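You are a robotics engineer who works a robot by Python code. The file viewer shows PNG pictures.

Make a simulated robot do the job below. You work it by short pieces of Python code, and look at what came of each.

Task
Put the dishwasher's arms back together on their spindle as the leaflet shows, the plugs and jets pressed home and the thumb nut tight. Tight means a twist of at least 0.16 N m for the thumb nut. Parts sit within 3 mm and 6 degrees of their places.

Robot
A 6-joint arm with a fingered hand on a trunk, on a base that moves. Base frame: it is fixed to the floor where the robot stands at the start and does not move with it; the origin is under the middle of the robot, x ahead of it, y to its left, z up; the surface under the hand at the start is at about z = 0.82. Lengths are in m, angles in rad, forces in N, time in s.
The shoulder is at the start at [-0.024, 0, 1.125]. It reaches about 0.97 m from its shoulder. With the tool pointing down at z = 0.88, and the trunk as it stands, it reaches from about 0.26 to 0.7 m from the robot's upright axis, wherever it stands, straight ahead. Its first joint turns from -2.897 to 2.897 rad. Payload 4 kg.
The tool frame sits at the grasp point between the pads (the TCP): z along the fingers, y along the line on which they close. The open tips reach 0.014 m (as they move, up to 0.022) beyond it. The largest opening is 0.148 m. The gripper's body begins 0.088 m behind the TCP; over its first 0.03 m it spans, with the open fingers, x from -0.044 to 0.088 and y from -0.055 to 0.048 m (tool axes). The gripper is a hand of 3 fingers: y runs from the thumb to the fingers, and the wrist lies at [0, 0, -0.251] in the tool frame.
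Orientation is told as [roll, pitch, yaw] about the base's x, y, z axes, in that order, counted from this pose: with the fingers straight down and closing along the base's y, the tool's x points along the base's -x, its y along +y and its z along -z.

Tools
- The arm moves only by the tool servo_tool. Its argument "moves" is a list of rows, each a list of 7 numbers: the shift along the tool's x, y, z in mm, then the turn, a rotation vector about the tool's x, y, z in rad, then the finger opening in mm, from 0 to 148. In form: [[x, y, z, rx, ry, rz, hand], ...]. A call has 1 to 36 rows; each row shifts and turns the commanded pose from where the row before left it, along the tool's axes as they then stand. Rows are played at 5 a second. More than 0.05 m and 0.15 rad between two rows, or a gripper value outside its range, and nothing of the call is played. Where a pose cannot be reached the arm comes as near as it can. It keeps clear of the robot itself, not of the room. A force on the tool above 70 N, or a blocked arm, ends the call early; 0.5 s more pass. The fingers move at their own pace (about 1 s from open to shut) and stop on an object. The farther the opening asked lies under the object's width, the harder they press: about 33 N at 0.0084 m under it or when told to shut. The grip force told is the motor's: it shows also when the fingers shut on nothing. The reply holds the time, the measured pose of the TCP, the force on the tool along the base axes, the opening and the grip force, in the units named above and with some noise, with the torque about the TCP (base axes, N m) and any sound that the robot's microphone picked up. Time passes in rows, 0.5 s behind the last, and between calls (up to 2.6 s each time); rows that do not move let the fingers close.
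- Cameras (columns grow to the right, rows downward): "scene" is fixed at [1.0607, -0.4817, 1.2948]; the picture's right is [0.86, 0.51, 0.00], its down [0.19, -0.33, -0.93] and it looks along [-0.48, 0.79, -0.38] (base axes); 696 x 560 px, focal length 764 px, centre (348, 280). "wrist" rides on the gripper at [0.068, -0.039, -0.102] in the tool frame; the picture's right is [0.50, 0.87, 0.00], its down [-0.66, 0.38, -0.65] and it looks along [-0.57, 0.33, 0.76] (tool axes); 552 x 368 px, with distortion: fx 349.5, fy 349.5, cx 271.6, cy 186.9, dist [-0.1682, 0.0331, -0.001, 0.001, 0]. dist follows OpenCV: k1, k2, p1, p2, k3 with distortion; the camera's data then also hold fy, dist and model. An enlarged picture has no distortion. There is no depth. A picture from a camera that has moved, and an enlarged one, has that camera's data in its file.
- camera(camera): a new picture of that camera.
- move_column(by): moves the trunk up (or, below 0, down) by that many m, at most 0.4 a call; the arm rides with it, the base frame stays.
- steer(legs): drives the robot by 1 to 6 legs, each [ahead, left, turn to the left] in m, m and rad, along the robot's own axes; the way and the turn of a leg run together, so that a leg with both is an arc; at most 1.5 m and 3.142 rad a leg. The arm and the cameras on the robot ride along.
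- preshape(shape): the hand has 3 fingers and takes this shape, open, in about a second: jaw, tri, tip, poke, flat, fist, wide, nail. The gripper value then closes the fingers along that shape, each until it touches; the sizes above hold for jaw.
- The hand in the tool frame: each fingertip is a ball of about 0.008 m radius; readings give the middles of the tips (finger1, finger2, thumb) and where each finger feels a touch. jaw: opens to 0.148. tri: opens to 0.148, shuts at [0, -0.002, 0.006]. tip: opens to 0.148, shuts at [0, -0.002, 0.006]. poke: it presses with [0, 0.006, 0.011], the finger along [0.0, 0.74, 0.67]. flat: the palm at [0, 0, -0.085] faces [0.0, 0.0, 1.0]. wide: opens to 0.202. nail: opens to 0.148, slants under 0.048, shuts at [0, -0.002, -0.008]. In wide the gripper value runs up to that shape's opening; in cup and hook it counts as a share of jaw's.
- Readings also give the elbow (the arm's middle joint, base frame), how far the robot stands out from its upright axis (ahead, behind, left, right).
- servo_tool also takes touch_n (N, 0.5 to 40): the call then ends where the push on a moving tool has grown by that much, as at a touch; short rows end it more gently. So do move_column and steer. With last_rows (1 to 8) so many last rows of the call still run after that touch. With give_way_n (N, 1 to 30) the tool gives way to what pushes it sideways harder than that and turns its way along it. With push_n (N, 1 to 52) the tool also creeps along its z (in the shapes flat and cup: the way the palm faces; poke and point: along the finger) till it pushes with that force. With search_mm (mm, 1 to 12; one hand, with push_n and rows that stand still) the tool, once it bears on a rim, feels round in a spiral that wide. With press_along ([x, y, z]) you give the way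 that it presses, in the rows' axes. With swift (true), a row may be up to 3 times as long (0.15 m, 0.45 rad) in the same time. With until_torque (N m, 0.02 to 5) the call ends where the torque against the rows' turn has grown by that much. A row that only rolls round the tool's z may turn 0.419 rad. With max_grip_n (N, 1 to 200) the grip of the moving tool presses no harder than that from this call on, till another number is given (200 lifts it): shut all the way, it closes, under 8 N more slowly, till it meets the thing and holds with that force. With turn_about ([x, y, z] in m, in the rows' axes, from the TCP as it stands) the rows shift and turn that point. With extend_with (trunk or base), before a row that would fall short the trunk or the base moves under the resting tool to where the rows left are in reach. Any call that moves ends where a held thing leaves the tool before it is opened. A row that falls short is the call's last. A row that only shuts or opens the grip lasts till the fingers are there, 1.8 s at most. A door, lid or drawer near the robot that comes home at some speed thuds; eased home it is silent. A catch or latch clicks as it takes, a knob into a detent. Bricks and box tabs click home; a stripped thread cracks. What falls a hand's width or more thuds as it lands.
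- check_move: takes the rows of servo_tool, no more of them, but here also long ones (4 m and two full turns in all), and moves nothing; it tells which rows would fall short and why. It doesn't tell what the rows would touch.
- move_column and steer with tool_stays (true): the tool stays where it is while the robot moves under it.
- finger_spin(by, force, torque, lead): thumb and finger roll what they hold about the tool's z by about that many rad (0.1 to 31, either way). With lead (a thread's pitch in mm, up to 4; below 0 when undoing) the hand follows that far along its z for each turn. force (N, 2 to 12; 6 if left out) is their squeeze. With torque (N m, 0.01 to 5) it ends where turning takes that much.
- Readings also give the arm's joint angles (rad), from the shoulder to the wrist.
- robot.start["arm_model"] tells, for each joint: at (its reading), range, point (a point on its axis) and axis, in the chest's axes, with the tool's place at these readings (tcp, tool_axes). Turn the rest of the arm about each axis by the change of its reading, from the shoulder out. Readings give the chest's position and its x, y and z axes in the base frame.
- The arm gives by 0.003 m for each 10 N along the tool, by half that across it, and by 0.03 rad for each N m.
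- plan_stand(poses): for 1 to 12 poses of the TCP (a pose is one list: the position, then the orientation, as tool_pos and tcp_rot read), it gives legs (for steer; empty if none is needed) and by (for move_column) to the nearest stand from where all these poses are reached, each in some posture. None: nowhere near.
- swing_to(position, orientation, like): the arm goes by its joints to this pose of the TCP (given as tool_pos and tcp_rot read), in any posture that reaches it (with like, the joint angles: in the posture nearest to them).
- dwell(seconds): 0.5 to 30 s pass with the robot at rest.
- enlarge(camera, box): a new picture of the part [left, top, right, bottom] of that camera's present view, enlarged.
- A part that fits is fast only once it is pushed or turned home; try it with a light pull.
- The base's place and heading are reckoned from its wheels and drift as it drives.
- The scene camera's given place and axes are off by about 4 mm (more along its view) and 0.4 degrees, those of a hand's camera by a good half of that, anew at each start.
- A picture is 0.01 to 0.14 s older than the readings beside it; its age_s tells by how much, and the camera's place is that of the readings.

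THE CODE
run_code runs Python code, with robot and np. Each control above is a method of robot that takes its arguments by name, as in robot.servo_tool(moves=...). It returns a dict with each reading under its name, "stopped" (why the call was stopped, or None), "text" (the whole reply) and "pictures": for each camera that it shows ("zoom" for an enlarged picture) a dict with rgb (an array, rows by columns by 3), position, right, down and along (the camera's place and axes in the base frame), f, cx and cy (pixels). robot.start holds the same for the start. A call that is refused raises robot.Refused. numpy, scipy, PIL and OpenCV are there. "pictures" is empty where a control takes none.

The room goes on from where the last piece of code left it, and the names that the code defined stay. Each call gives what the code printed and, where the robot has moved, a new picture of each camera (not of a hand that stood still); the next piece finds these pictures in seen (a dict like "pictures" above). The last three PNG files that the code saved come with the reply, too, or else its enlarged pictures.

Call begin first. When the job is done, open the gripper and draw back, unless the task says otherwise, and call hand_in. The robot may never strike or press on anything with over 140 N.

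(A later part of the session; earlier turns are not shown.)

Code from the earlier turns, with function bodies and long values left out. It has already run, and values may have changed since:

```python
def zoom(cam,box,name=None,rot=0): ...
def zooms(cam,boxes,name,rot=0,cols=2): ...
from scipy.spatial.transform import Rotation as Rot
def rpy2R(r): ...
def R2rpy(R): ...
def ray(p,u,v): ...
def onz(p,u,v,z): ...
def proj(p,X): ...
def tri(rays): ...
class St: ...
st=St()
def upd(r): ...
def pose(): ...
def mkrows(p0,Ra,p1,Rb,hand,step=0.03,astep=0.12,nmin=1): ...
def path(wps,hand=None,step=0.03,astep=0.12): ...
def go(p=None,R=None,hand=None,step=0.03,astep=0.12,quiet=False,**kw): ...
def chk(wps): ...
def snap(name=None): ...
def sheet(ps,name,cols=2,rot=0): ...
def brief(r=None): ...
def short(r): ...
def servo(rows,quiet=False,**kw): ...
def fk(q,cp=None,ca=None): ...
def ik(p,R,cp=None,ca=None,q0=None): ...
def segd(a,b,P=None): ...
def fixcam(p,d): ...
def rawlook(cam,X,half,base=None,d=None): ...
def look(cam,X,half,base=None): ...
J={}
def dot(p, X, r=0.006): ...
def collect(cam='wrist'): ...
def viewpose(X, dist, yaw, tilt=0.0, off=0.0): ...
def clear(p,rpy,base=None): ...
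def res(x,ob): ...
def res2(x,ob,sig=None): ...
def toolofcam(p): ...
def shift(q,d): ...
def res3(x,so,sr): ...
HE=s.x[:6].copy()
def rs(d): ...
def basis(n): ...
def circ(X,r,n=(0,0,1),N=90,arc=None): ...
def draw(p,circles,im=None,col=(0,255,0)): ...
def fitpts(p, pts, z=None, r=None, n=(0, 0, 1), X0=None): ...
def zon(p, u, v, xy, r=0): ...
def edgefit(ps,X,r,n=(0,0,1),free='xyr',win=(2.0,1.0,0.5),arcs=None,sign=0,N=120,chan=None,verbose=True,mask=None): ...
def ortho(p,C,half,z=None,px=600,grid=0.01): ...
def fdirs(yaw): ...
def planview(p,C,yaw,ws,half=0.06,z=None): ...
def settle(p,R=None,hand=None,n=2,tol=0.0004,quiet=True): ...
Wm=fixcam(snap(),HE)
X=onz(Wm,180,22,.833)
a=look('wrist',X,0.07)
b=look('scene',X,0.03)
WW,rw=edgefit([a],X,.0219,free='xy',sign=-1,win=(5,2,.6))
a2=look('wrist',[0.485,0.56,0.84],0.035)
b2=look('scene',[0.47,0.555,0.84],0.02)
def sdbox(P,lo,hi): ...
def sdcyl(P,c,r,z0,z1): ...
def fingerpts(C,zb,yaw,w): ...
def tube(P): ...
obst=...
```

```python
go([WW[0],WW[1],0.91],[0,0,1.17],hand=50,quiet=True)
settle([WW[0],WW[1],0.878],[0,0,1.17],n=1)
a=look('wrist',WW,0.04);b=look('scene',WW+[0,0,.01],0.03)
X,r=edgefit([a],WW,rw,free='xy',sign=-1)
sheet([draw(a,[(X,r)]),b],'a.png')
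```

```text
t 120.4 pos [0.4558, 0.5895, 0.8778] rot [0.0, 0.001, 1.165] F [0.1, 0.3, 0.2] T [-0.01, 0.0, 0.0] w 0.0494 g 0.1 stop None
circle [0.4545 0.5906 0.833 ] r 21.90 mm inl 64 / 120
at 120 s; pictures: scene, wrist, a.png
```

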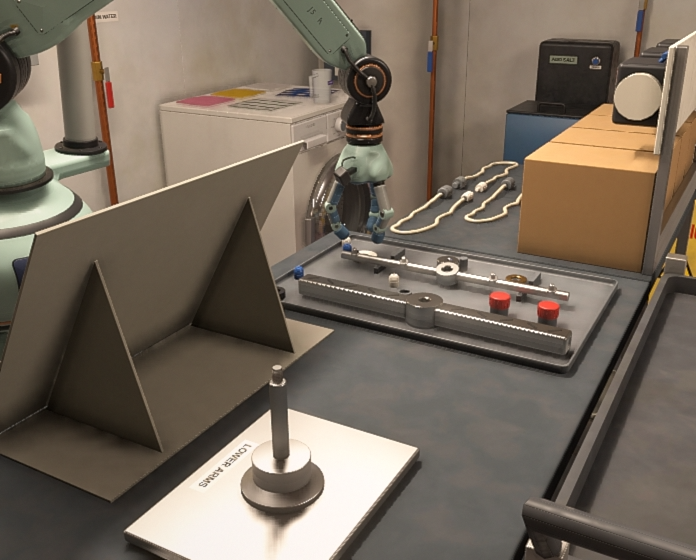

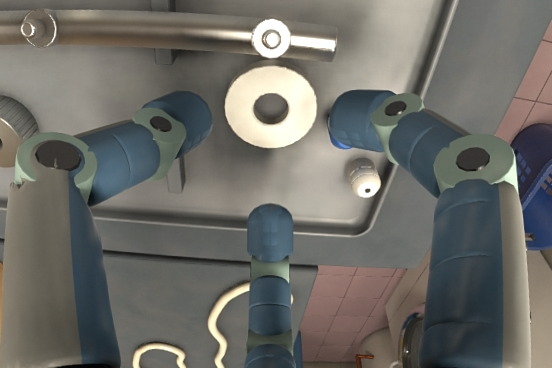

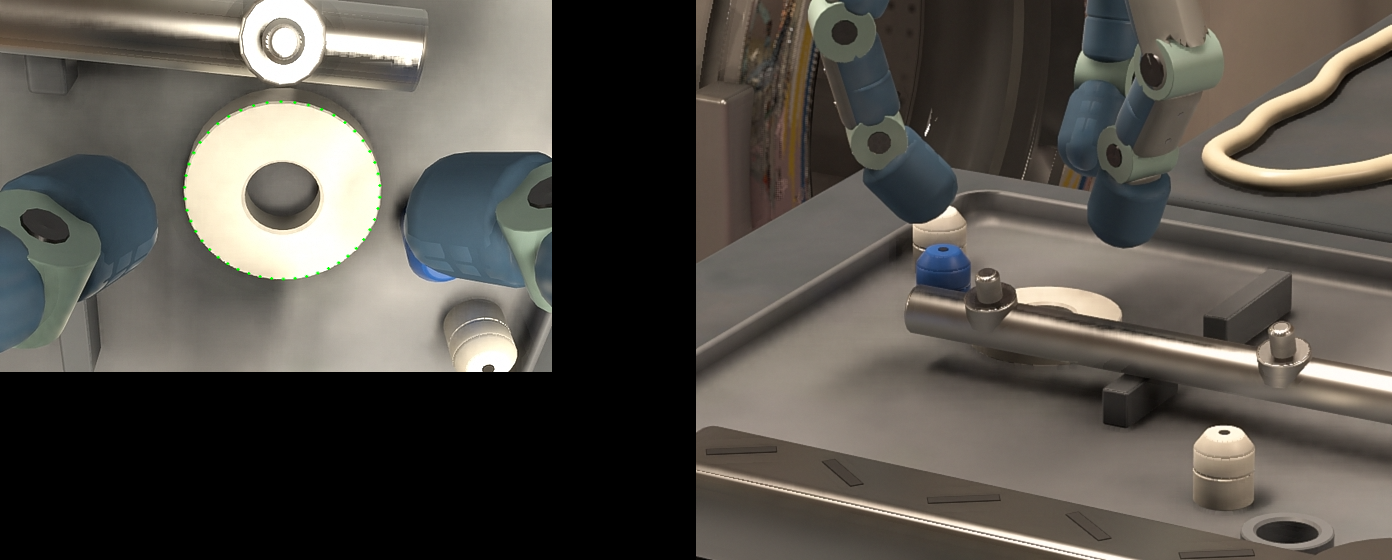

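```python
WW=X
go([WW[0],WW[1],0.855],[0,0,1.17],step=0.005,touch_n=2.5)
a=look('wrist',WW,0.04);X,r=edgefit([a],WW,rw,free='xy',sign=-1)
r=go([X[0],X[1],0.837],[0,0,1.17],step=0.0015,touch_n=2.5);print(r['text'])
a=look('wrist',WW,0.04);b=look('scene',WW+[0,0,.01],0.03)
X,r=edgefit([a],WW,rw,free='xy',sign=-1)
sheet([draw(a,[(X,r)]),b],'a.png')
```

```text
t 121.8 pos [0.4542, 0.5907, 0.8556] rot [0.0, -0.003, 1.175] F [0.1, 0.5, -0.2] T [0.0, 0.03, 0.02] w 0.0494 g 0.0 stop None
circle [0.456  0.5893 0.833 ] r 21.90 mm inl 104 / 120
t 125.0 pos [0.4547, 0.5912, 0.8398] rot [0.0, -0.001, 1.175] F [0.2, -0.8, 0.3] T [-0.02, 0.01, 0.01] w 0.0495 g 0.0 stop stopped in row 13: the force on the tool changed by as much as was asked; the commanded pose now lies on the row's line, as far along as the tool got
    touch : [[0.0291, 0.0156, 0.0155], None, None]
    stopped in row 13 : the force on the tool changed by as much as was asked; the commanded pose now lies on the row's line, as far along as the tool got
clock: 125.0
tool_pos: [0.4547, 0.5912, 0.8398]
tcp_rot: [0.0, -0.001, 1.175]
wrist_force: [0.2, -0.8, 0.3]
wrist_torque: [-0.02, 0.01, 0.01]
width: 0.0495
gripper_force: 0.0
shape: tip
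fingertips: [[0.0281, 0.017, 0.0058], [-0.0296, 0.0169, 0.0061], [-0.0001, -0.0332, 0.0053]]
touch: [[0.0291, 0.0156, 0.0155], -, -]
joint angles: [-0.702, 0.895, 0.0, 1.545, -0.089, 0.639, -1.979]
elbow: [0.2805, 0.4295, 1.3464]
joints allow a turn about the tool's z of: [4.887, -1.047]
trunk travel left (down, up): [-0.308, 0.008]
robot x, y, heading: [0.0342, 0.2268, -0.004]
stands out: [0.489, 0.26, 0.438, 0.26]
chest position: [-0.0041, 0.2268, 1.1638]
chest axes: [[0.9965, -0.0045, -0.0838], [0.0045, 1.0, 0.0], [0.0838, -0.0004, 0.9965]]
stopped in row 13: the force on the tool changed by as much as was asked; the commanded pose now lies on the row's line, as far along as the tool got
circle [0.4564 0.5898 0.833 ] r 21.90 mm inl 94 / 120
at 125 s; pictures: scene, wrist, a.png
```

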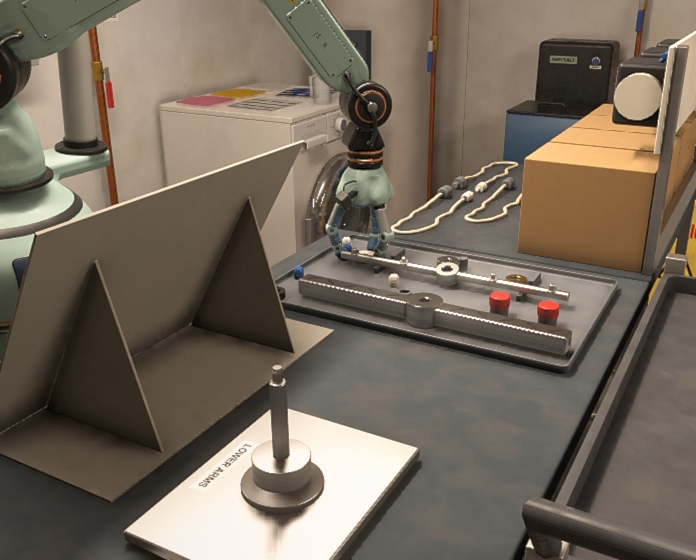

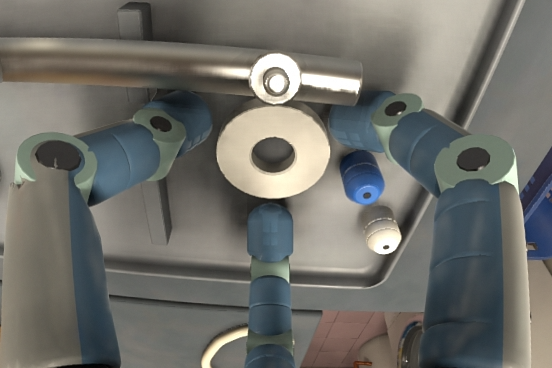

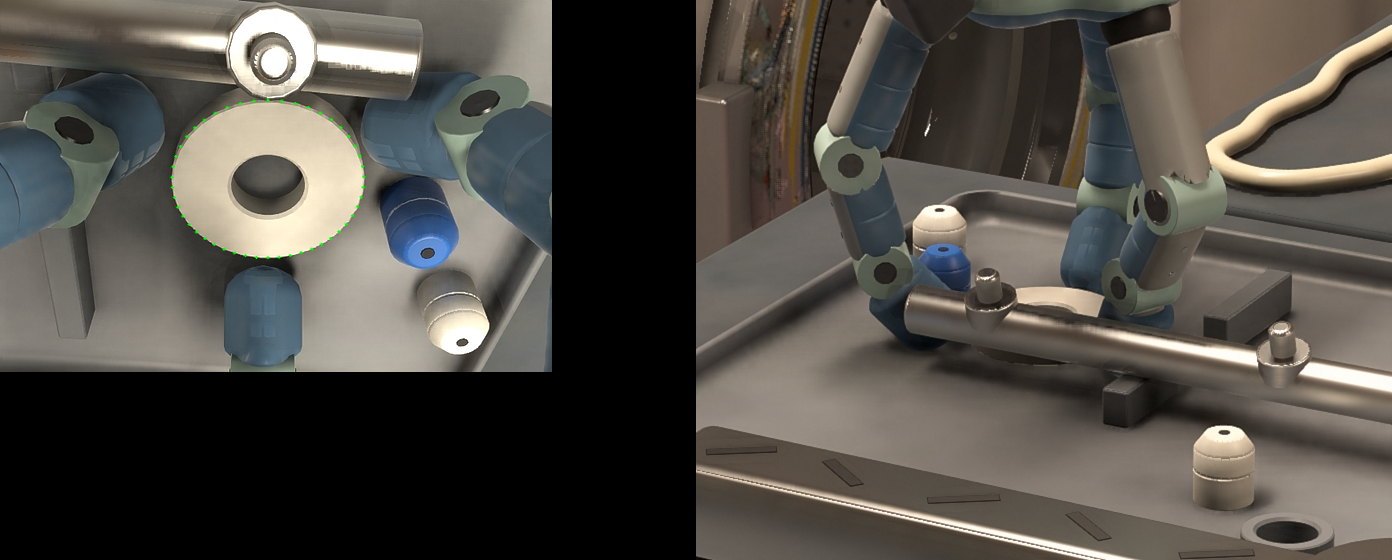

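```python
def rel(d,hand=None,n=1,rv=None,quiet=False,**kw):
    # shift along the base axes from the commanded pose
    R=pose()[1];t=R.T@np.array(d,float)*1000/n;w=np.zeros(3) if rv is None else R.T@np.array(rv,float)/n
    rows=[];Rk=np.eye(3)
    for i in range(n):
        rows.append([float(x) for x in(*(Rk.T@t),*w,st.hand if hand is None else hand)]);Rk=Rk@Rot.from_rotvec(w).as_matrix()
    return servo(rows,quiet=quiet,**kw)
def grip(w,f=None,n=3,**kw):
    if f is not None: kw['max_grip_n']=f
    return servo([[0,0,0,0,0,0,float(w)]]*n,**kw)
rel([0.001,-0.0003,0])
r=grip(0,7,n=6);print(r['fingertips'])
r=rel([0,0,0.012],n=4);print(r['fingertips'])
a=look('wrist',WW+[0,0,.012],0.04);b=look('scene',WW+[0,0,.02],0.03)
sheet([a,b],'a.png')
```

```text
t 125.4 pos [0.4547, 0.5912, 0.8397] rot [0.0, -0.001, 1.175] F [-0.8, 0.7, 0.6] T [0.01, 0.01, -0.02] w 0.0495 g 0.0 stop None
t 127.4 pos [0.4547, 0.5913, 0.8398] rot [0.0, -0.003, 1.175] F [-0.6, 0.1, 0.8] T [-0.01, -0.01, 0.04] w 0.0393 g 6.1 stop None
    mean force : [-0.05, -0.06, 0.58]
    touch : [[0.0212, 0.0112, 0.0074], [-0.0184, 0.0121, 0.0078], [-0.0002, -0.0199, 0.0074]]
[[0.0249, 0.0138, 0.0052], [-0.0227, 0.0144, 0.0055], [0.0001, -0.0258, 0.0058]]
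t 128.7 pos [0.4569, 0.5908, 0.852] rot [0.0, -0.003, 1.175] F [0.4, 0.5, 0.5] T [0.0, -0.01, -0.03] w 0.0393 g 5.7 stop None
    touch : [[0.0207, 0.012, 0.0089], [-0.0182, 0.0121, 0.0079], [-0.0007, -0.0213, 0.008]]
[[0.0249, 0.0138, 0.0052], [-0.0227, 0.0144, 0.0055], [0.0001, -0.0258, 0.0058]]
at 129 s; pictures: scene, wrist, a.png
```

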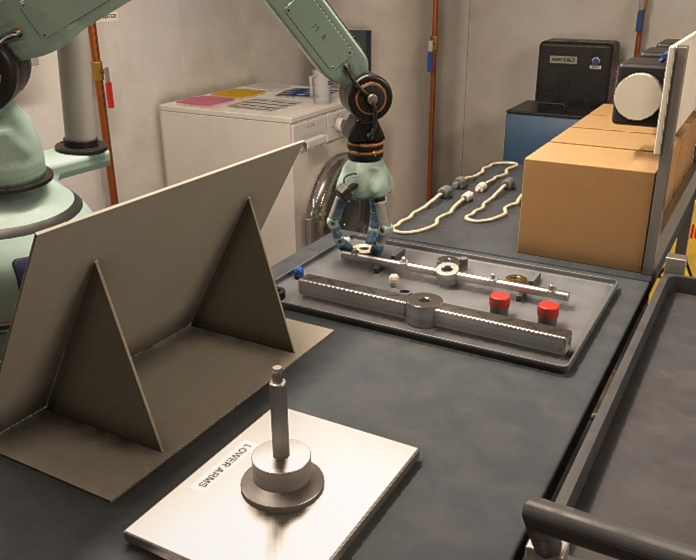

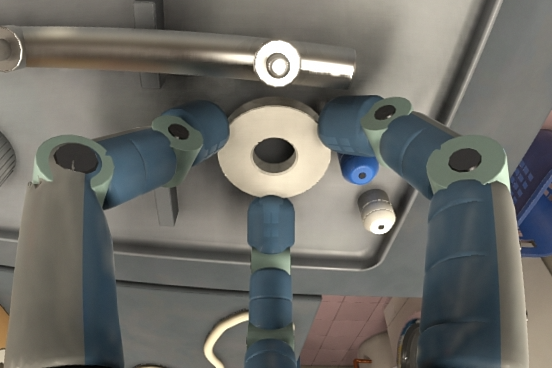

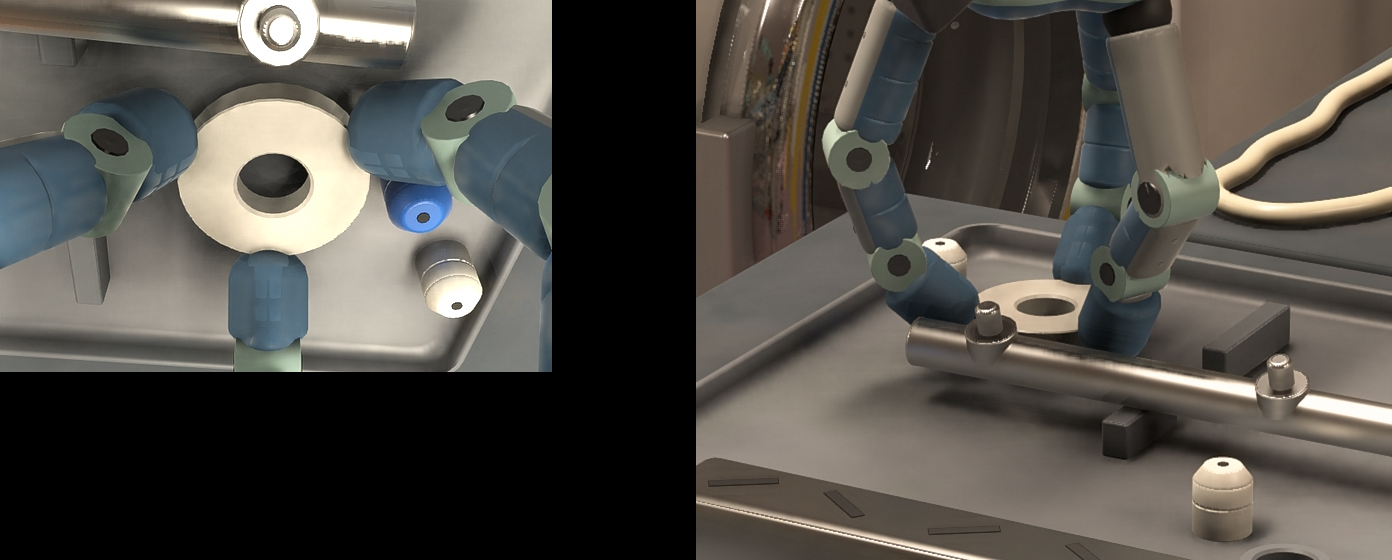

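```python
clear([0.7007,-0.0018,0.885],[0,0,0]);clear([0.7007,-0.0018,1.0],[0,0,0])
for p in([0.55,0.52,1.0],[0.66,0.42,1.04],[0.69,0.25,1.04],[0.7,0.1,1.02]): clear(p,[0,0,0.3])
rel([0,0,0.04],n=4,quiet=True)
servo(path([([0.47,0.58,0.96],None),([0.66,0.45,1.04],[0,0,0.5]),([0.70,0.2,1.03],[0,0,0.1]),([0.7007,-0.0018,1.01],[0,0,0])],step=0.025))
settle([0.7007,-0.0018,0.988],[0,0,0],n=1)
a=look('wrist',pose()[0]-[0,0,.012],0.03);b=look('scene',pose()[0]-[0,0,.015],0.03)
sheet([a,b],'a.png')
```

```text
[ 0.7007 -0.0018  0.885 ] [0. 0. 0.] err 0.0000 q [ 0.32  1.26  0.    0.56  0.03  1.24 -1.91] forearm 0.091 hand 0.184 cam 0.148
[ 0.7007 -0.0018  1.    ] [0. 0. 0.] err 0.0000 q [ 0.33  1.14  0.    0.47  0.03  1.45 -1.9 ] forearm 0.166 hand 0.184 cam 0.117
[0.55 0.52 1.  ] [0.  0.  0.3] err 0.0000 q [-0.52  0.7   0.    1.36 -0.05  1.01 -1.33] forearm 0.252 hand 0.196 cam 0.136
[0.66 0.42 1.04] [0.  0.  0.3] err 0.0000 q [-0.31  0.84  0.    0.95 -0.03  1.27 -1.56] forearm 0.237 hand 0.176 cam 0.116
[0.69 0.25 1.04] [0.  0.  0.3] err 0.0000 q [-0.04  0.85  0.    0.94 -0.    1.28 -1.83] forearm 0.234 hand 0.178 cam 0.136
[0.7  0.1  1.02] [0.  0.  0.3] err 0.0000 q [ 0.18  0.95  0.    0.78  0.02  1.32 -2.06] forearm 0.209 hand 0.185 cam 0.136
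t 132.0 pos [0.5639, 0.5188, 1.0047] rot [0.003, 0.004, 0.828] F [-0.9, 0.3, -0.4] T [-0.01, -0.01, -0.02] w 0.0261 g 0.1 stop stopped in row 10: the held thing left the tool; the commanded pose is now the measured one
    stopped in row 10 : the held thing left the tool; the commanded pose is now the measured one
t 136.8 pos [0.6999, -0.002, 0.9892] rot [-0.001, -0.006, 0.004] F [0.9, 0.0, -0.3] T [-0.02, -0.03, -0.02] w 0.0001 g 7.1 stop None
at 137 s; pictures: scene, wrist, a.png
```

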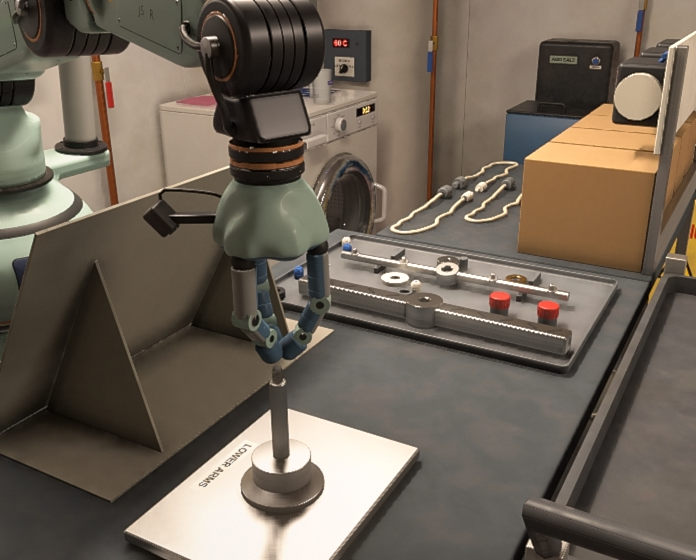

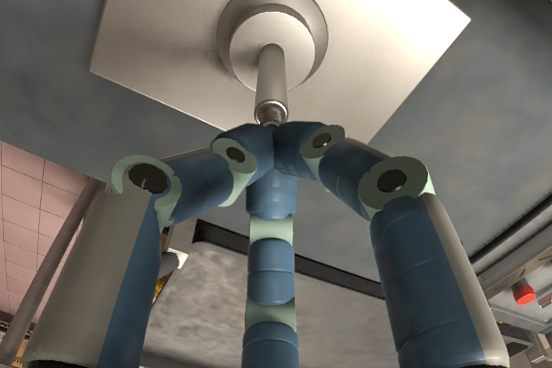

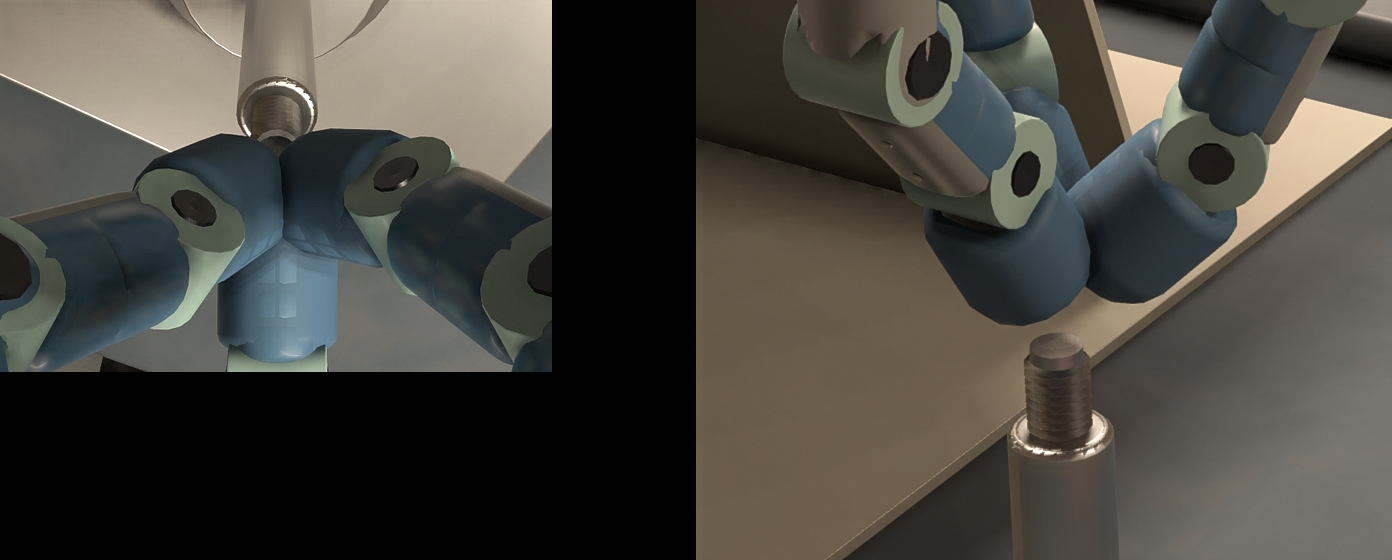

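```python
class Halt(Exception): pass
def servo(rows,quiet=False,**kw):
    for i in range(0,len(rows),36):
        r=upd(robot.servo_tool(moves=rows[i:i+36],**kw)); st.hand=rows[i:i+36][-1][6]
        if r['stopped'] or short(r): quiet=False;break
    if not quiet: brief()
    s=r['stopped'] or ''
    if short(r) or (s and 'as much as was asked' not in s and not kw.get('search_mm') and not kw.get('until_torque')): raise Halt(s or 'short')
    return r
rel([0,0,0.04],n=2,quiet=True)
servo(path([([0.70,0.2,1.04],[0,0,0.3]),([0.66,0.43,1.04],[0,0,0.8]),([0.57,0.49,0.96],[0,0,1.05])],hand=110))
upd(robot.dwell(seconds=.5))
a=look('wrist',[0.57,0.50,0.835],0.06);b=look('scene',[0.57,0.50,0.835],0.04)
sheet([a,b],'a.png')
```

```text
t 142.4 pos [0.5712, 0.4894, 0.9611] rot [0.002, 0.002, 1.047] F [0.1, -0.5, -0.5] T [-0.02, -0.02, -0.02] w 0.1086 g 0.1 stop None
at 143 s; pictures: scene, wrist, a.png
```

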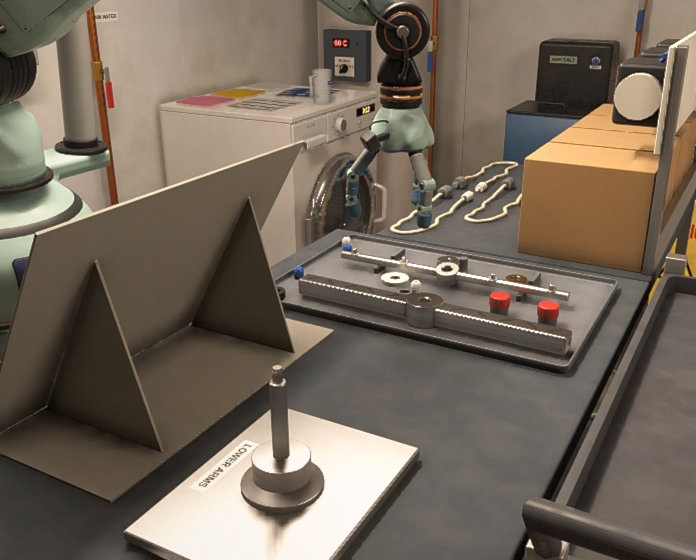

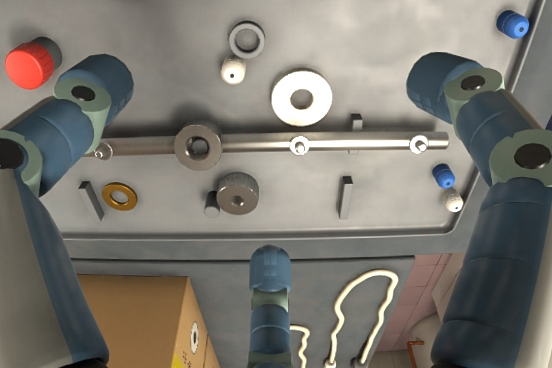

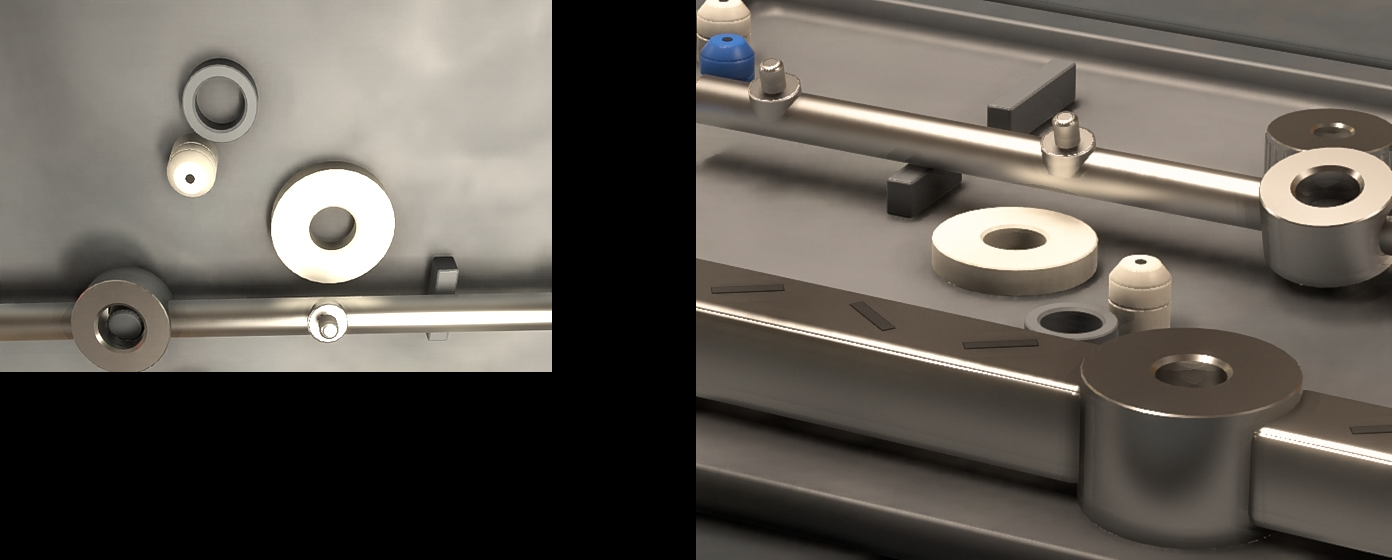

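```python
WW,e=tri([ray(a,332,227),ray(b,318,238)]);WW,rw=edgefit([a,b],WW,.0219,free='xyzr',win=(2,1,.5))
print('thick',zon(b,318,272,WW,rw)-zon(b,318,294,WW,rw))
go([0.68,0.40,1.0],[0,0,0],hand=44,quiet=True)
ims=[]
for sh in('jaw','tri','tip','nail'):
    upd(robot.preshape(shape=sh));r=grip(44,n=5,quiet=True);print(sh,r['fingertips'],r['width'])
    ims.append(look('scene',pose()[0]+[0.02,0.012,0.012],0.02))
sheet(ims,'a.png')
zoom('wrist',[160,70,380,270],'b.png');
```

```text
circle [0.5498 0.5231 0.8342] r 21.92 mm inl 133 / 240
thick 0.0062178864874797846
jaw [[0.0248, 0.0147, 0.0061], [-0.0259, 0.0148, 0.0053], [0.0004, -0.0307, 0.0058]] 0.0439
tri [[0.026, 0.0154, 0.0057], [-0.026, 0.0152, 0.0058], [0.0006, -0.0306, 0.0062]] 0.0446
tip [[0.026, 0.0145, 0.0058], [-0.0248, 0.0147, 0.0051], [-0.0002, -0.0299, 0.0061]] 0.0427
nail [[0.0251, 0.0139, -0.0082], [-0.0257, 0.0156, -0.0083], [-0.0001, -0.0304, -0.0082]] 0.0464
at 162 s; pictures: scene, wrist, a.png, b.png
```

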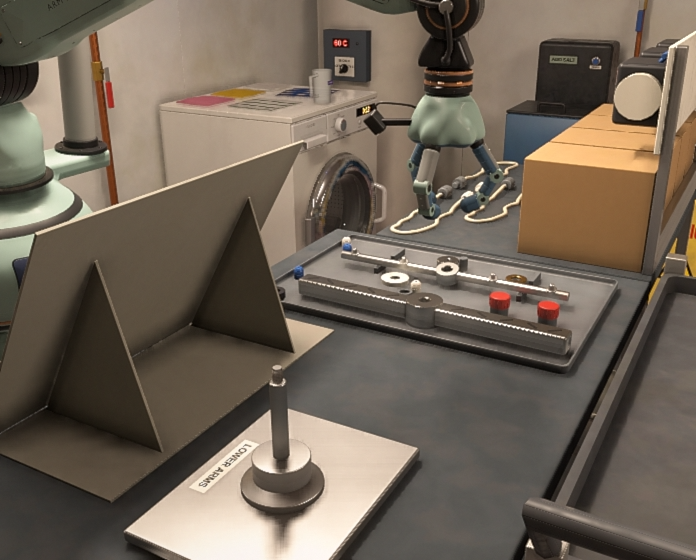

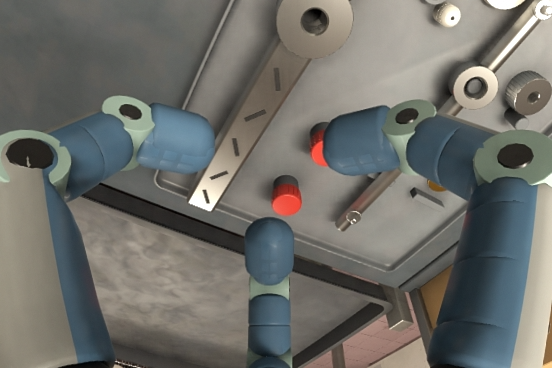

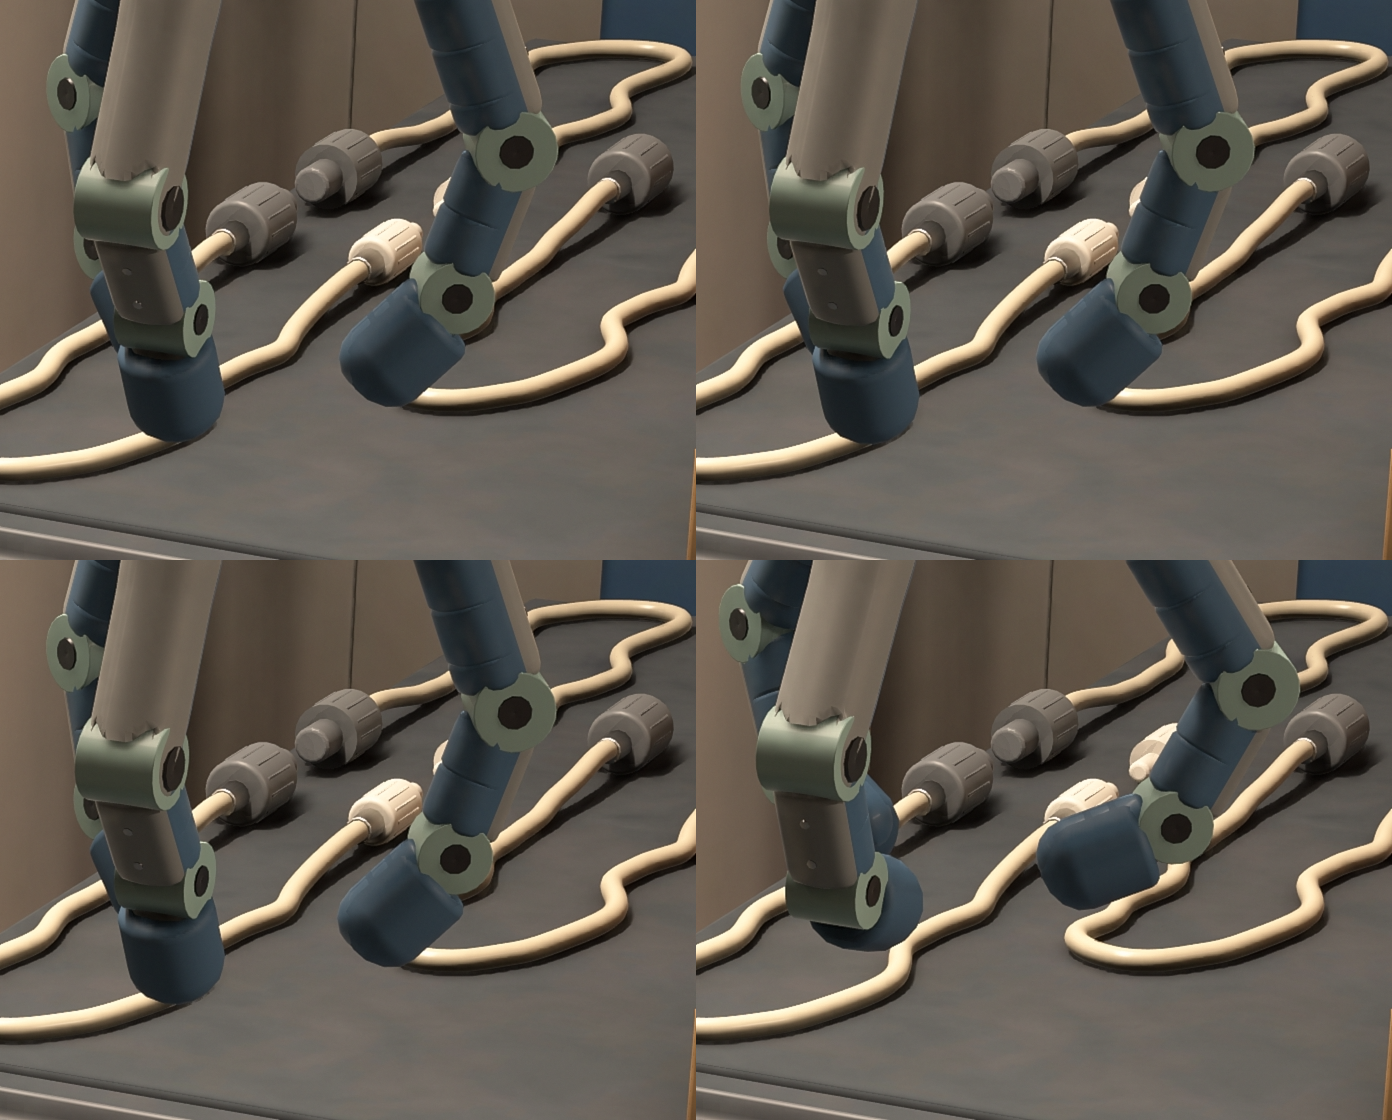

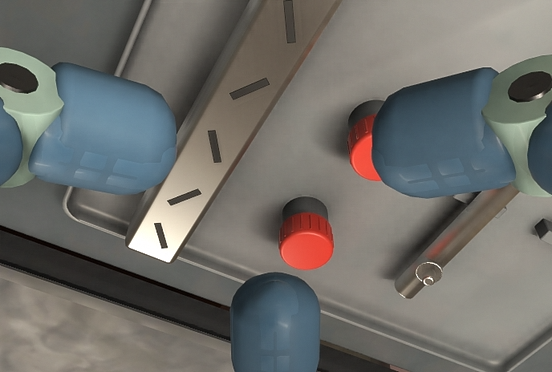

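```python
clear([0.68,0.24,0.825],[0,0,0])
for p in([0.68,0.36,0.85],[0.68,0.30,0.825],[0.72,0.33,0.825]): clear(p,[0,0,0])
```

```text
[0.68  0.24  0.825] [0. 0. 0.] err 0.0000 q [-0.03  1.11  0.    1.06 -0.    0.89 -1.55] forearm 0.082 hand 0.168 cam 0.160
[0.68 0.36 0.85] [0. 0. 0.] err 0.0000 q [-0.21  1.11  0.    0.98 -0.02  0.97 -1.36] forearm 0.095 hand 0.172 cam 0.151
[0.68  0.3   0.825] [0. 0. 0.] err 0.0000 q [-0.12  1.12  0.    1.03 -0.01  0.9  -1.45] forearm 0.081 hand 0.169 cam 0.161
[0.72  0.33  0.825] [0. 0. 0.] err 0.0000 q [-0.15  1.3   0.    0.64 -0.01  1.12 -1.42] forearm 0.062 hand 0.210 cam 0.198
at 162 s; pictures: none, as the robot has not moved
```

```python
go([0.68,0.27,0.95],[0,0,0],hand=42,quiet=True)
go([0.68,0.27,0.85],[0,0,0],step=0.02,quiet=True)
r=go([0.68,0.27,0.815],[0,0,0],step=0.002,touch_n=3)
r=grip(42,n=5,push_n=3);print(r['fingertips'])
a=look('scene',pose()[0]+[0.0,0.0,0.012],0.02);b=zoom('wrist',[160,70,380,270])
sheet([a,b],'a.png')
```

```text
t 168.9 pos [0.6776, 0.2687, 0.8188] rot [0.003, -0.005, -0.001] F [0.5, 0.2, 0.7] T [-0.02, -0.02, -0.01] w 0.0423 g 0.1 stop stopped in row 19: the force on the tool changed by as much as was asked; the commanded pose now lies on the row's line, as far along as the tool got
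    touch : [None, None, [0.0002, -0.0288, 0.0002]]
    stopped in row 19 : the force on the tool changed by as much as was asked; the commanded pose now lies on the row's line, as far along as the tool got
t 170.1 pos [0.6773, 0.2688, 0.8185] rot [0.005, -0.004, -0.001] F [0.1, -0.9, 2.1] T [0.02, 0.06, 0.01] w 0.042 g 0.1 stop None
    mean force : [-0.26, -0.03, 2.78]
    touch : [[0.0217, 0.0114, -0.0007], None, [-0.0001, -0.029, -0.0008]]
[[0.0255, 0.0137, -0.0078], [-0.0245, 0.0156, -0.0096], [-0.0002, -0.0289, -0.0077]]
at 170 s; pictures: scene, wrist, a.png
```

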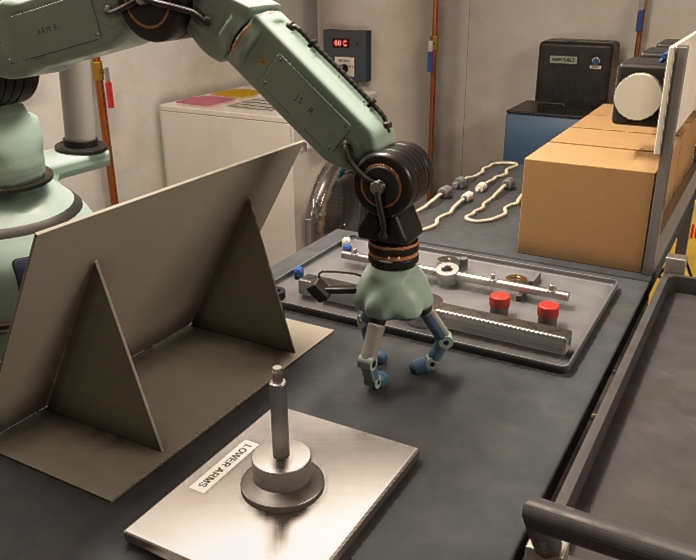

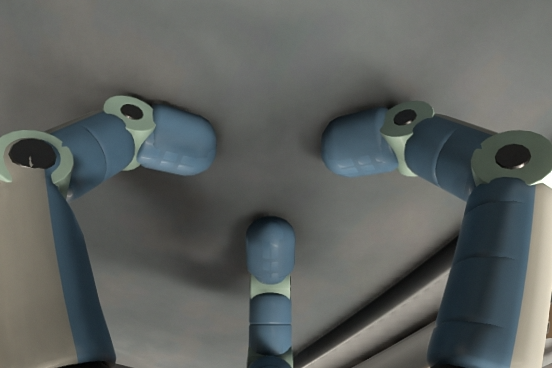

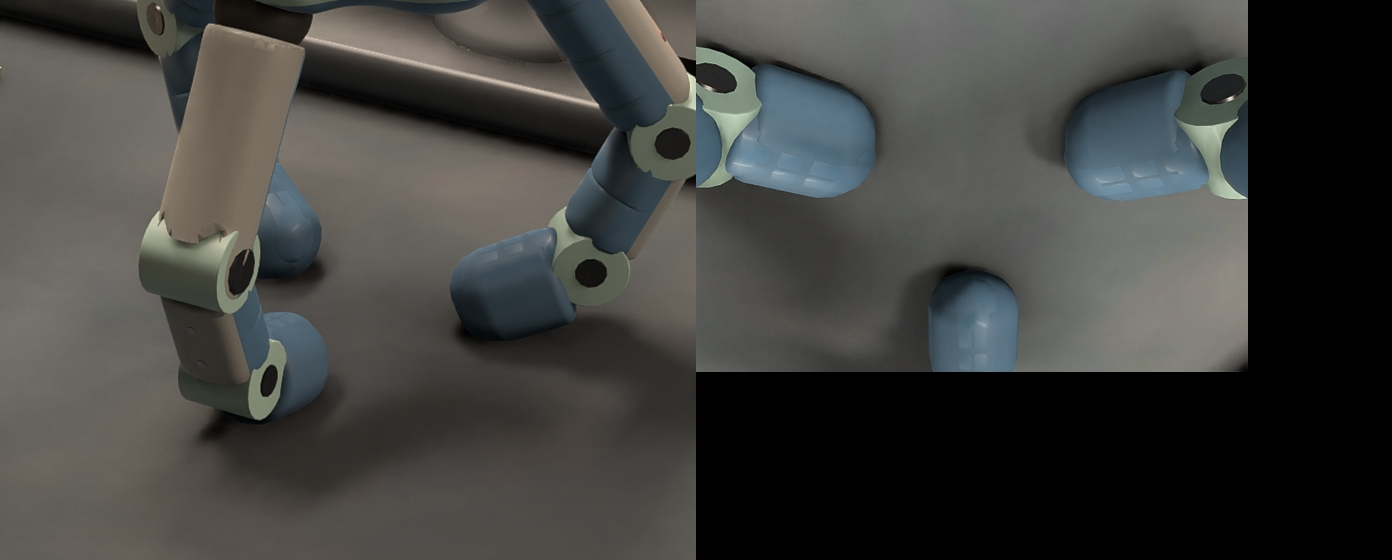

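```python
rel([0,0,0.03],n=3,quiet=True)
go([0.68,0.30,0.98],None,quiet=True)
upd(robot.preshape(shape='tip'));st.hand=148
go([0.62,0.46,1.0],[0,0,0.6],quiet=True)
mv=[]
for C,yw in(([0.47,0.47,0.83],1.05),([0.56,0.47,0.83],1.05)):
    p,R=viewpose(C,0.27,yw,0.45,0.2);clear(p,R)
p,R=viewpose([0.50,0.50,0.83],0.27,1.05,0.45,0.25);go(p,R);upd(robot.dwell(seconds=.5))
m1=fixcam(snap(),HE);m1z=fixcam(zoom('wrist',[85,0,455,250]),HE)
ms=look('scene',[0.45,0.45,0.85],0.03);ms2=look('scene',[0.84,0.46,0.85],0.03)
sheet([m1z,ms,ms2],'a.png')
```

```text
[0.4701 0.4791 0.9735] [-0.24  0.39  1.  ] err 0.0000 q [-0.69  0.71  0.    1.52 -0.43  1.18 -1.69] forearm 0.282 hand 0.153 cam 0.132
[0.5601 0.4791 0.9735] [-0.24  0.39  1.  ] err 0.0000 q [-0.6   0.9   0.    1.14 -0.43  1.33 -1.85] forearm 0.258 hand 0.179 cam 0.135
t 176.9 pos [0.4974, 0.5223, 0.9763] rot [-0.235, 0.383, 1.009] F [-0.4, -0.4, 0.1] T [0.02, -0.03, 0.0] w 0.1476 g 0.0 stop None
at 177 s; pictures: scene, wrist, a.png
```

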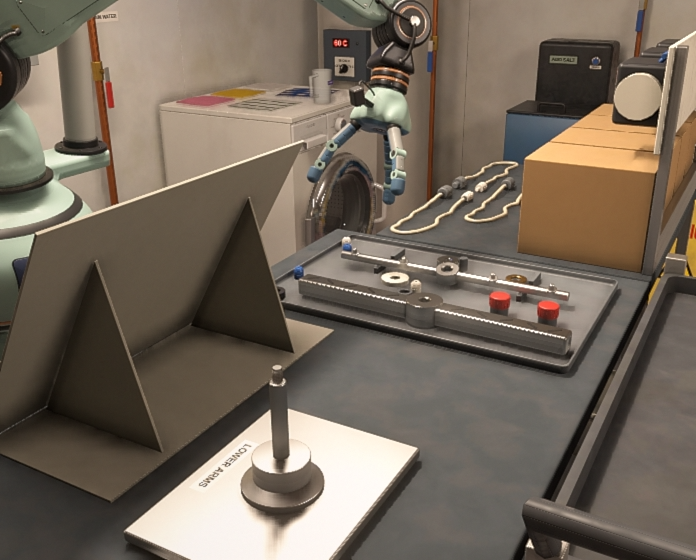

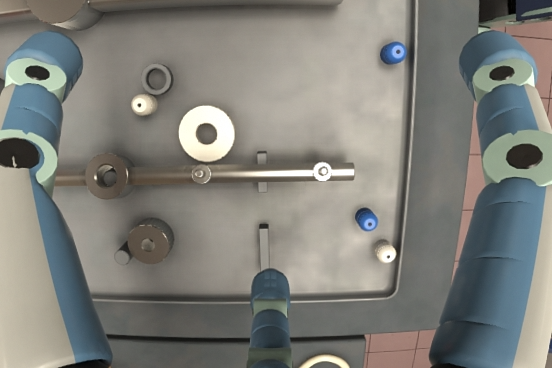

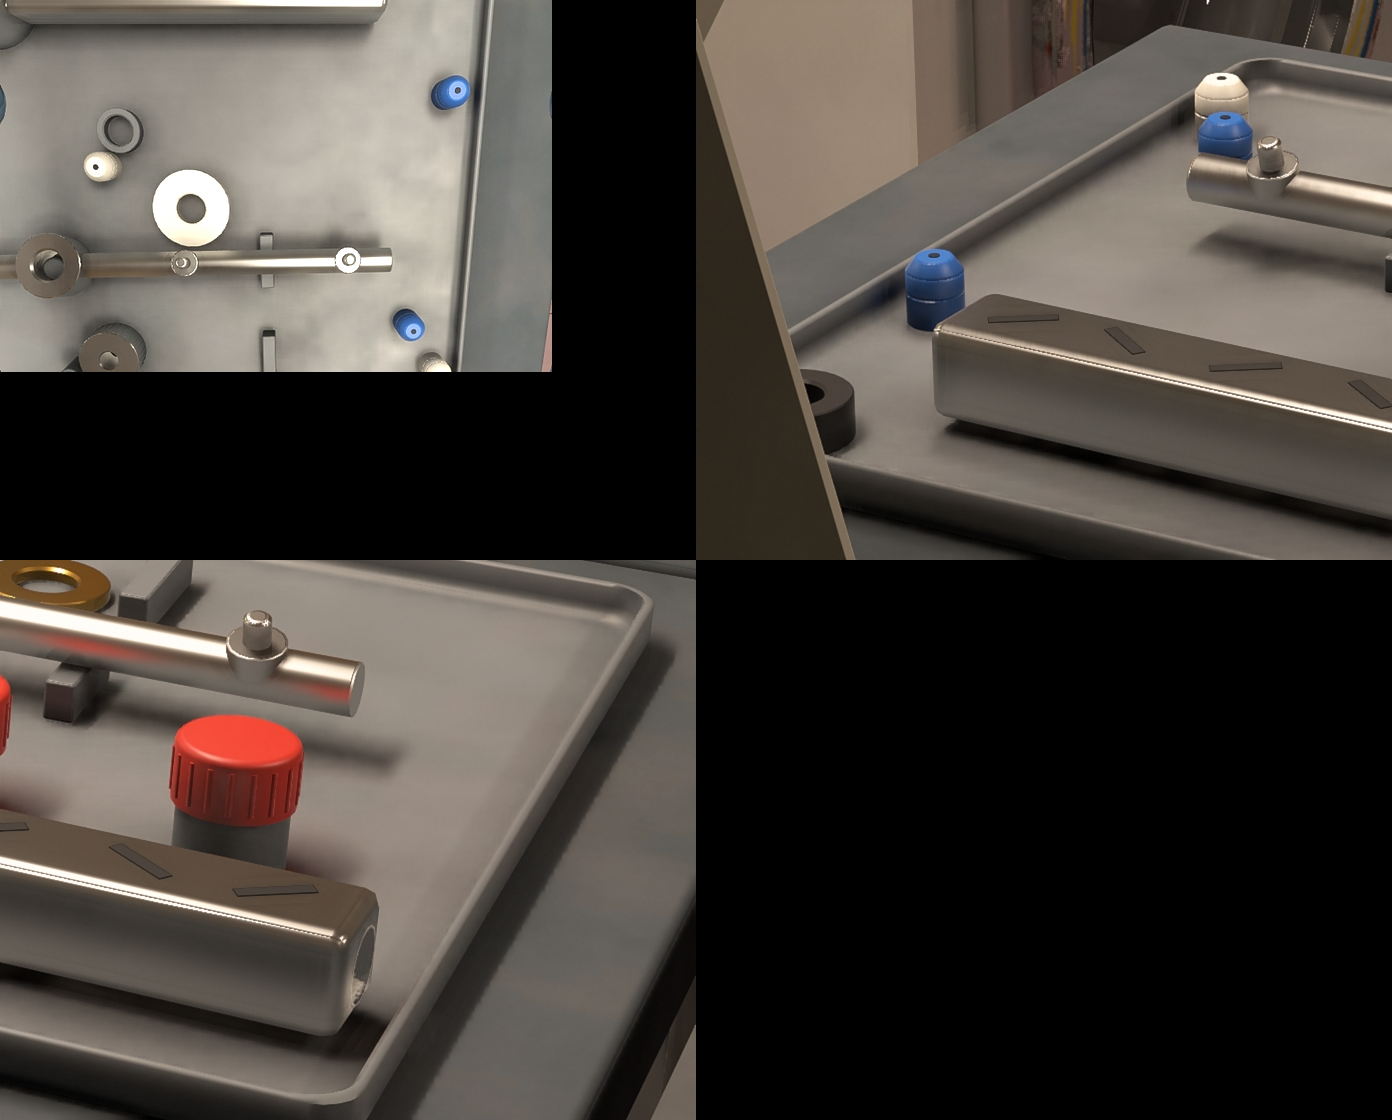

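```python
print('wash side',onz(m1z,381,22,.829),onz(m1z,15,22,.829),'rim',onz(m1z,484,50,.832),onz(m1z,466,300,.832))
print('ring',onz(m1z,119,131,.836),'w1',onz(m1z,95,167,.845),'hub',onz(m1z,47,265,.856),'ww',onz(m1z,191,208,.832))
J['w1']=onz(m1z,95,167,.845)
WW,rw=edgefit([m1z,a if False else m1z],onz(m1z,191,208,.832),.0219,free='xyr',sign=-1)
def fpts(C,zfloor,yaw,w,shape='nail'):
    if shape=='nail': K=np.array([[0,.008],[.0216,.016],[.040,.049]])
    else: K=np.array([[0,.009],[.0164,.0246],[.030,.059]])
    L=np.concatenate([np.linspace(K[i],K[i+1],12) for i in range(2)])
    return np.concatenate([np.c_[np.outer(w/2+.008+L[:,0],d[:2])+C[:2],zfloor+L[:,1]] for d in fdirs(yaw)])
def tube(P):
    yc=.5535+(P[:,0]-.45)*0.022
    a=np.maximum(np.hypot(P[:,1]-yc,P[:,2]-.8425)-.007,0);return np.hypot(a,np.maximum(.4445-P[:,0],0))
obst=dict(b2=lambda P:sdcyl(P,J['b2'],.008,.825,.845),b1=lambda P:sdcyl(P,J['b1'],.008,.825,.845),w1=lambda P:sdcyl(P,J['w1'],.008,.825,.845),tube=tube,
 rest=lambda P:sdbox(P,[.502,.54,.82],[.509,.572,.836]),ring=lambda P:sdcyl(P,onz(m1z,119,131,.836),.013,.82,.836),wash=lambda P:sdbox(P,[.44,.39,.82],[.85,.427,.858]),
 nip=lambda P:np.minimum(sdcyl(P,np.array([.4602,.5535]),.0075,.84,.86),sdcyl(P,np.array([.548,.556]),.0075,.84,.86)))
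for C in(WW,[.54,.51],[.53,.50],[.52,.495],[.51,.49],[.49,.49]):
    C=np.array(C);best=max((min(f(np.concatenate([fpts(C,.8245,yw,w) for w in(.044,.048)])).min() for f in obst.values()),yw) for yw in np.radians(np.arange(-60,60,3)))
    print(C,np.round(best,4))
```

```text
wash side [0.4456 0.4271 0.829 ] [0.6384 0.4278 0.829 ] rim [0.391 0.441 0.832] [0.3857 0.5794 0.832 ]
ring [0.5861 0.4827 0.836 ] w1 [0.5975 0.5015 0.845 ] hub [0.6244 0.5528 0.856 ] ww [0.5496 0.5246 0.832 ]
circle [0.5499 0.5248 0.832 ] r 21.92 mm inl 150 / 240
[0.5499 0.5248 0.832 ] [ 0.0018 -0.7854]
[0.54 0.51] [0.009  0.0524]
[0.53 0.5 ] [0.0098 0.2094]
[0.52  0.495] [0.0079 0.3665]
[0.51 0.49] [ 0.0073 -0.5236]
[0.49 0.49] [0.0073 0.5236]
at 177 s; pictures: none, as the robot has not moved
```

```python
for x in np.arange(.55,.445,-.01):
    out=[]
    for y in np.arange(.47,.521,.005):
        C=np.array([x,y]);best=max((min(f(fpts(C,.8245,yw,.048)).min() for f in obst.values()),yw) for yw in np.radians(np.arange(-60,60,4)))
        out.append('%4.1f/%3d'%(best[0]*1000,np.degrees(best[1])))
    print('%.2f'%x,' '.join(out))
```

```text
0.55 10.9/-59  9.3/ 56  9.9/ 48  9.3/ 44  8.4/ 32  8.7/ 24  9.8/ 12 12.4/  4  7.9/  4  3.7/  4  0.9/ 56
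0.54 10.9/-59 12.0/-56  9.2/-56  8.7/ 40  8.4/ 32  8.5/ 24  9.8/ 12 12.9/  4  8.2/  4  3.5/  4  1.2/-59
0.53 10.9/-59 15.3/-59 11.0/-56  6.8/-52  7.8/ 32  8.3/ 24  9.8/ 12 12.8/  4  9.2/  0  4.4/  0  1.2/-59
0.52 10.9/-59 15.1/-59 11.5/ 52  7.7/ 48  5.2/ 28  7.5/ 20  9.8/ 12 12.5/  4  7.6/  4  2.9/  4  1.3/-59
0.51 10.9/-59 12.3/-59 11.3/ 52  8.7/ 40  7.3/-32  6.3/ 16  9.0/  8 12.4/  4  7.6/  4  2.9/  4  1.3/ 56
0.50 10.9/-59 12.4/-59 10.8/-52  8.7/ 40  8.2/ 32  6.3/ 16  9.0/ -8 12.8/  0  8.4/  0  3.8/  0  1.5/-59
0.49 10.9/-59 14.6/-59 10.6/-52  6.7/-48  7.8/ 32  7.5/ 24  9.0/  8 11.0/  0  6.1/  0  1.8/  0  1.6/-59
0.48 13.3/-56 14.4/-59 10.7/ 52  7.9/ 44  6.4/ 28  7.5/ 20  9.8/ 12 12.9/ -4 10.5/ -4  6.7/ -4  3.3/ -4
0.47 11.8/-48 10.1/-44 10.1/-40  9.4/-36  7.6/ 32  9.0/-24 10.8/-16 13.9/-12 13.4/ -8  8.7/ -8  4.9/-12
0.46 16.0/-48 15.8/-44 15.0/-36 13.8/-32 12.8/-32 14.1/-28 14.9/-24 15.3/-20 15.2/-16 12.4/-16  8.5/-16
0.45 20.0/-40 19.8/-36 19.6/-32 18.4/-28 17.5/-28 18.6/-24 17.3/-20 18.4/-20 17.6/-16 16.2/-20 13.0/-24
at 177 s; pictures: none, as the robot has not moved
```

```python
go([0.55,0.52,0.95],[0,0,0],quiet=True)
r=upd(robot.preshape(shape='poke'));print(r['fingertips'],r['width']);st.hand=r['width']*1000
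r=go([0.55,0.523,0.89],[0,0,0],step=0.015);print(r['fingertips'])
upd(robot.dwell(seconds=.5))
a=look('wrist',WW,0.04);b=look('scene',WW+[0,0,.04],0.06)
X,r=edgefit([a],WW,rw,free='xy',sign=-1)
sheet([draw(a,[(X,r)]),b],'a.png')
```

```text
[[0.0154, 0.0088, -0.0312], [-0.0159, 0.0086, -0.0311], [-0.0005, 0.0022, 0.006]] 0.0
t 182.7 pos [0.5507, 0.5205, 0.8882] rot [-0.001, 0.003, 0.0] F [0.7, -0.2, 0.0] T [0.0, -0.01, 0.01] w 0.0 g 0.1 stop None
[[0.0163, 0.0087, -0.0326], [-0.0165, 0.0089, -0.0323], [0.0, -0.0003, 0.006]]
circle [0.5481 0.5252 0.832 ] r 21.92 mm inl 102 / 120
at 183 s; pictures: scene, wrist, a.png
```

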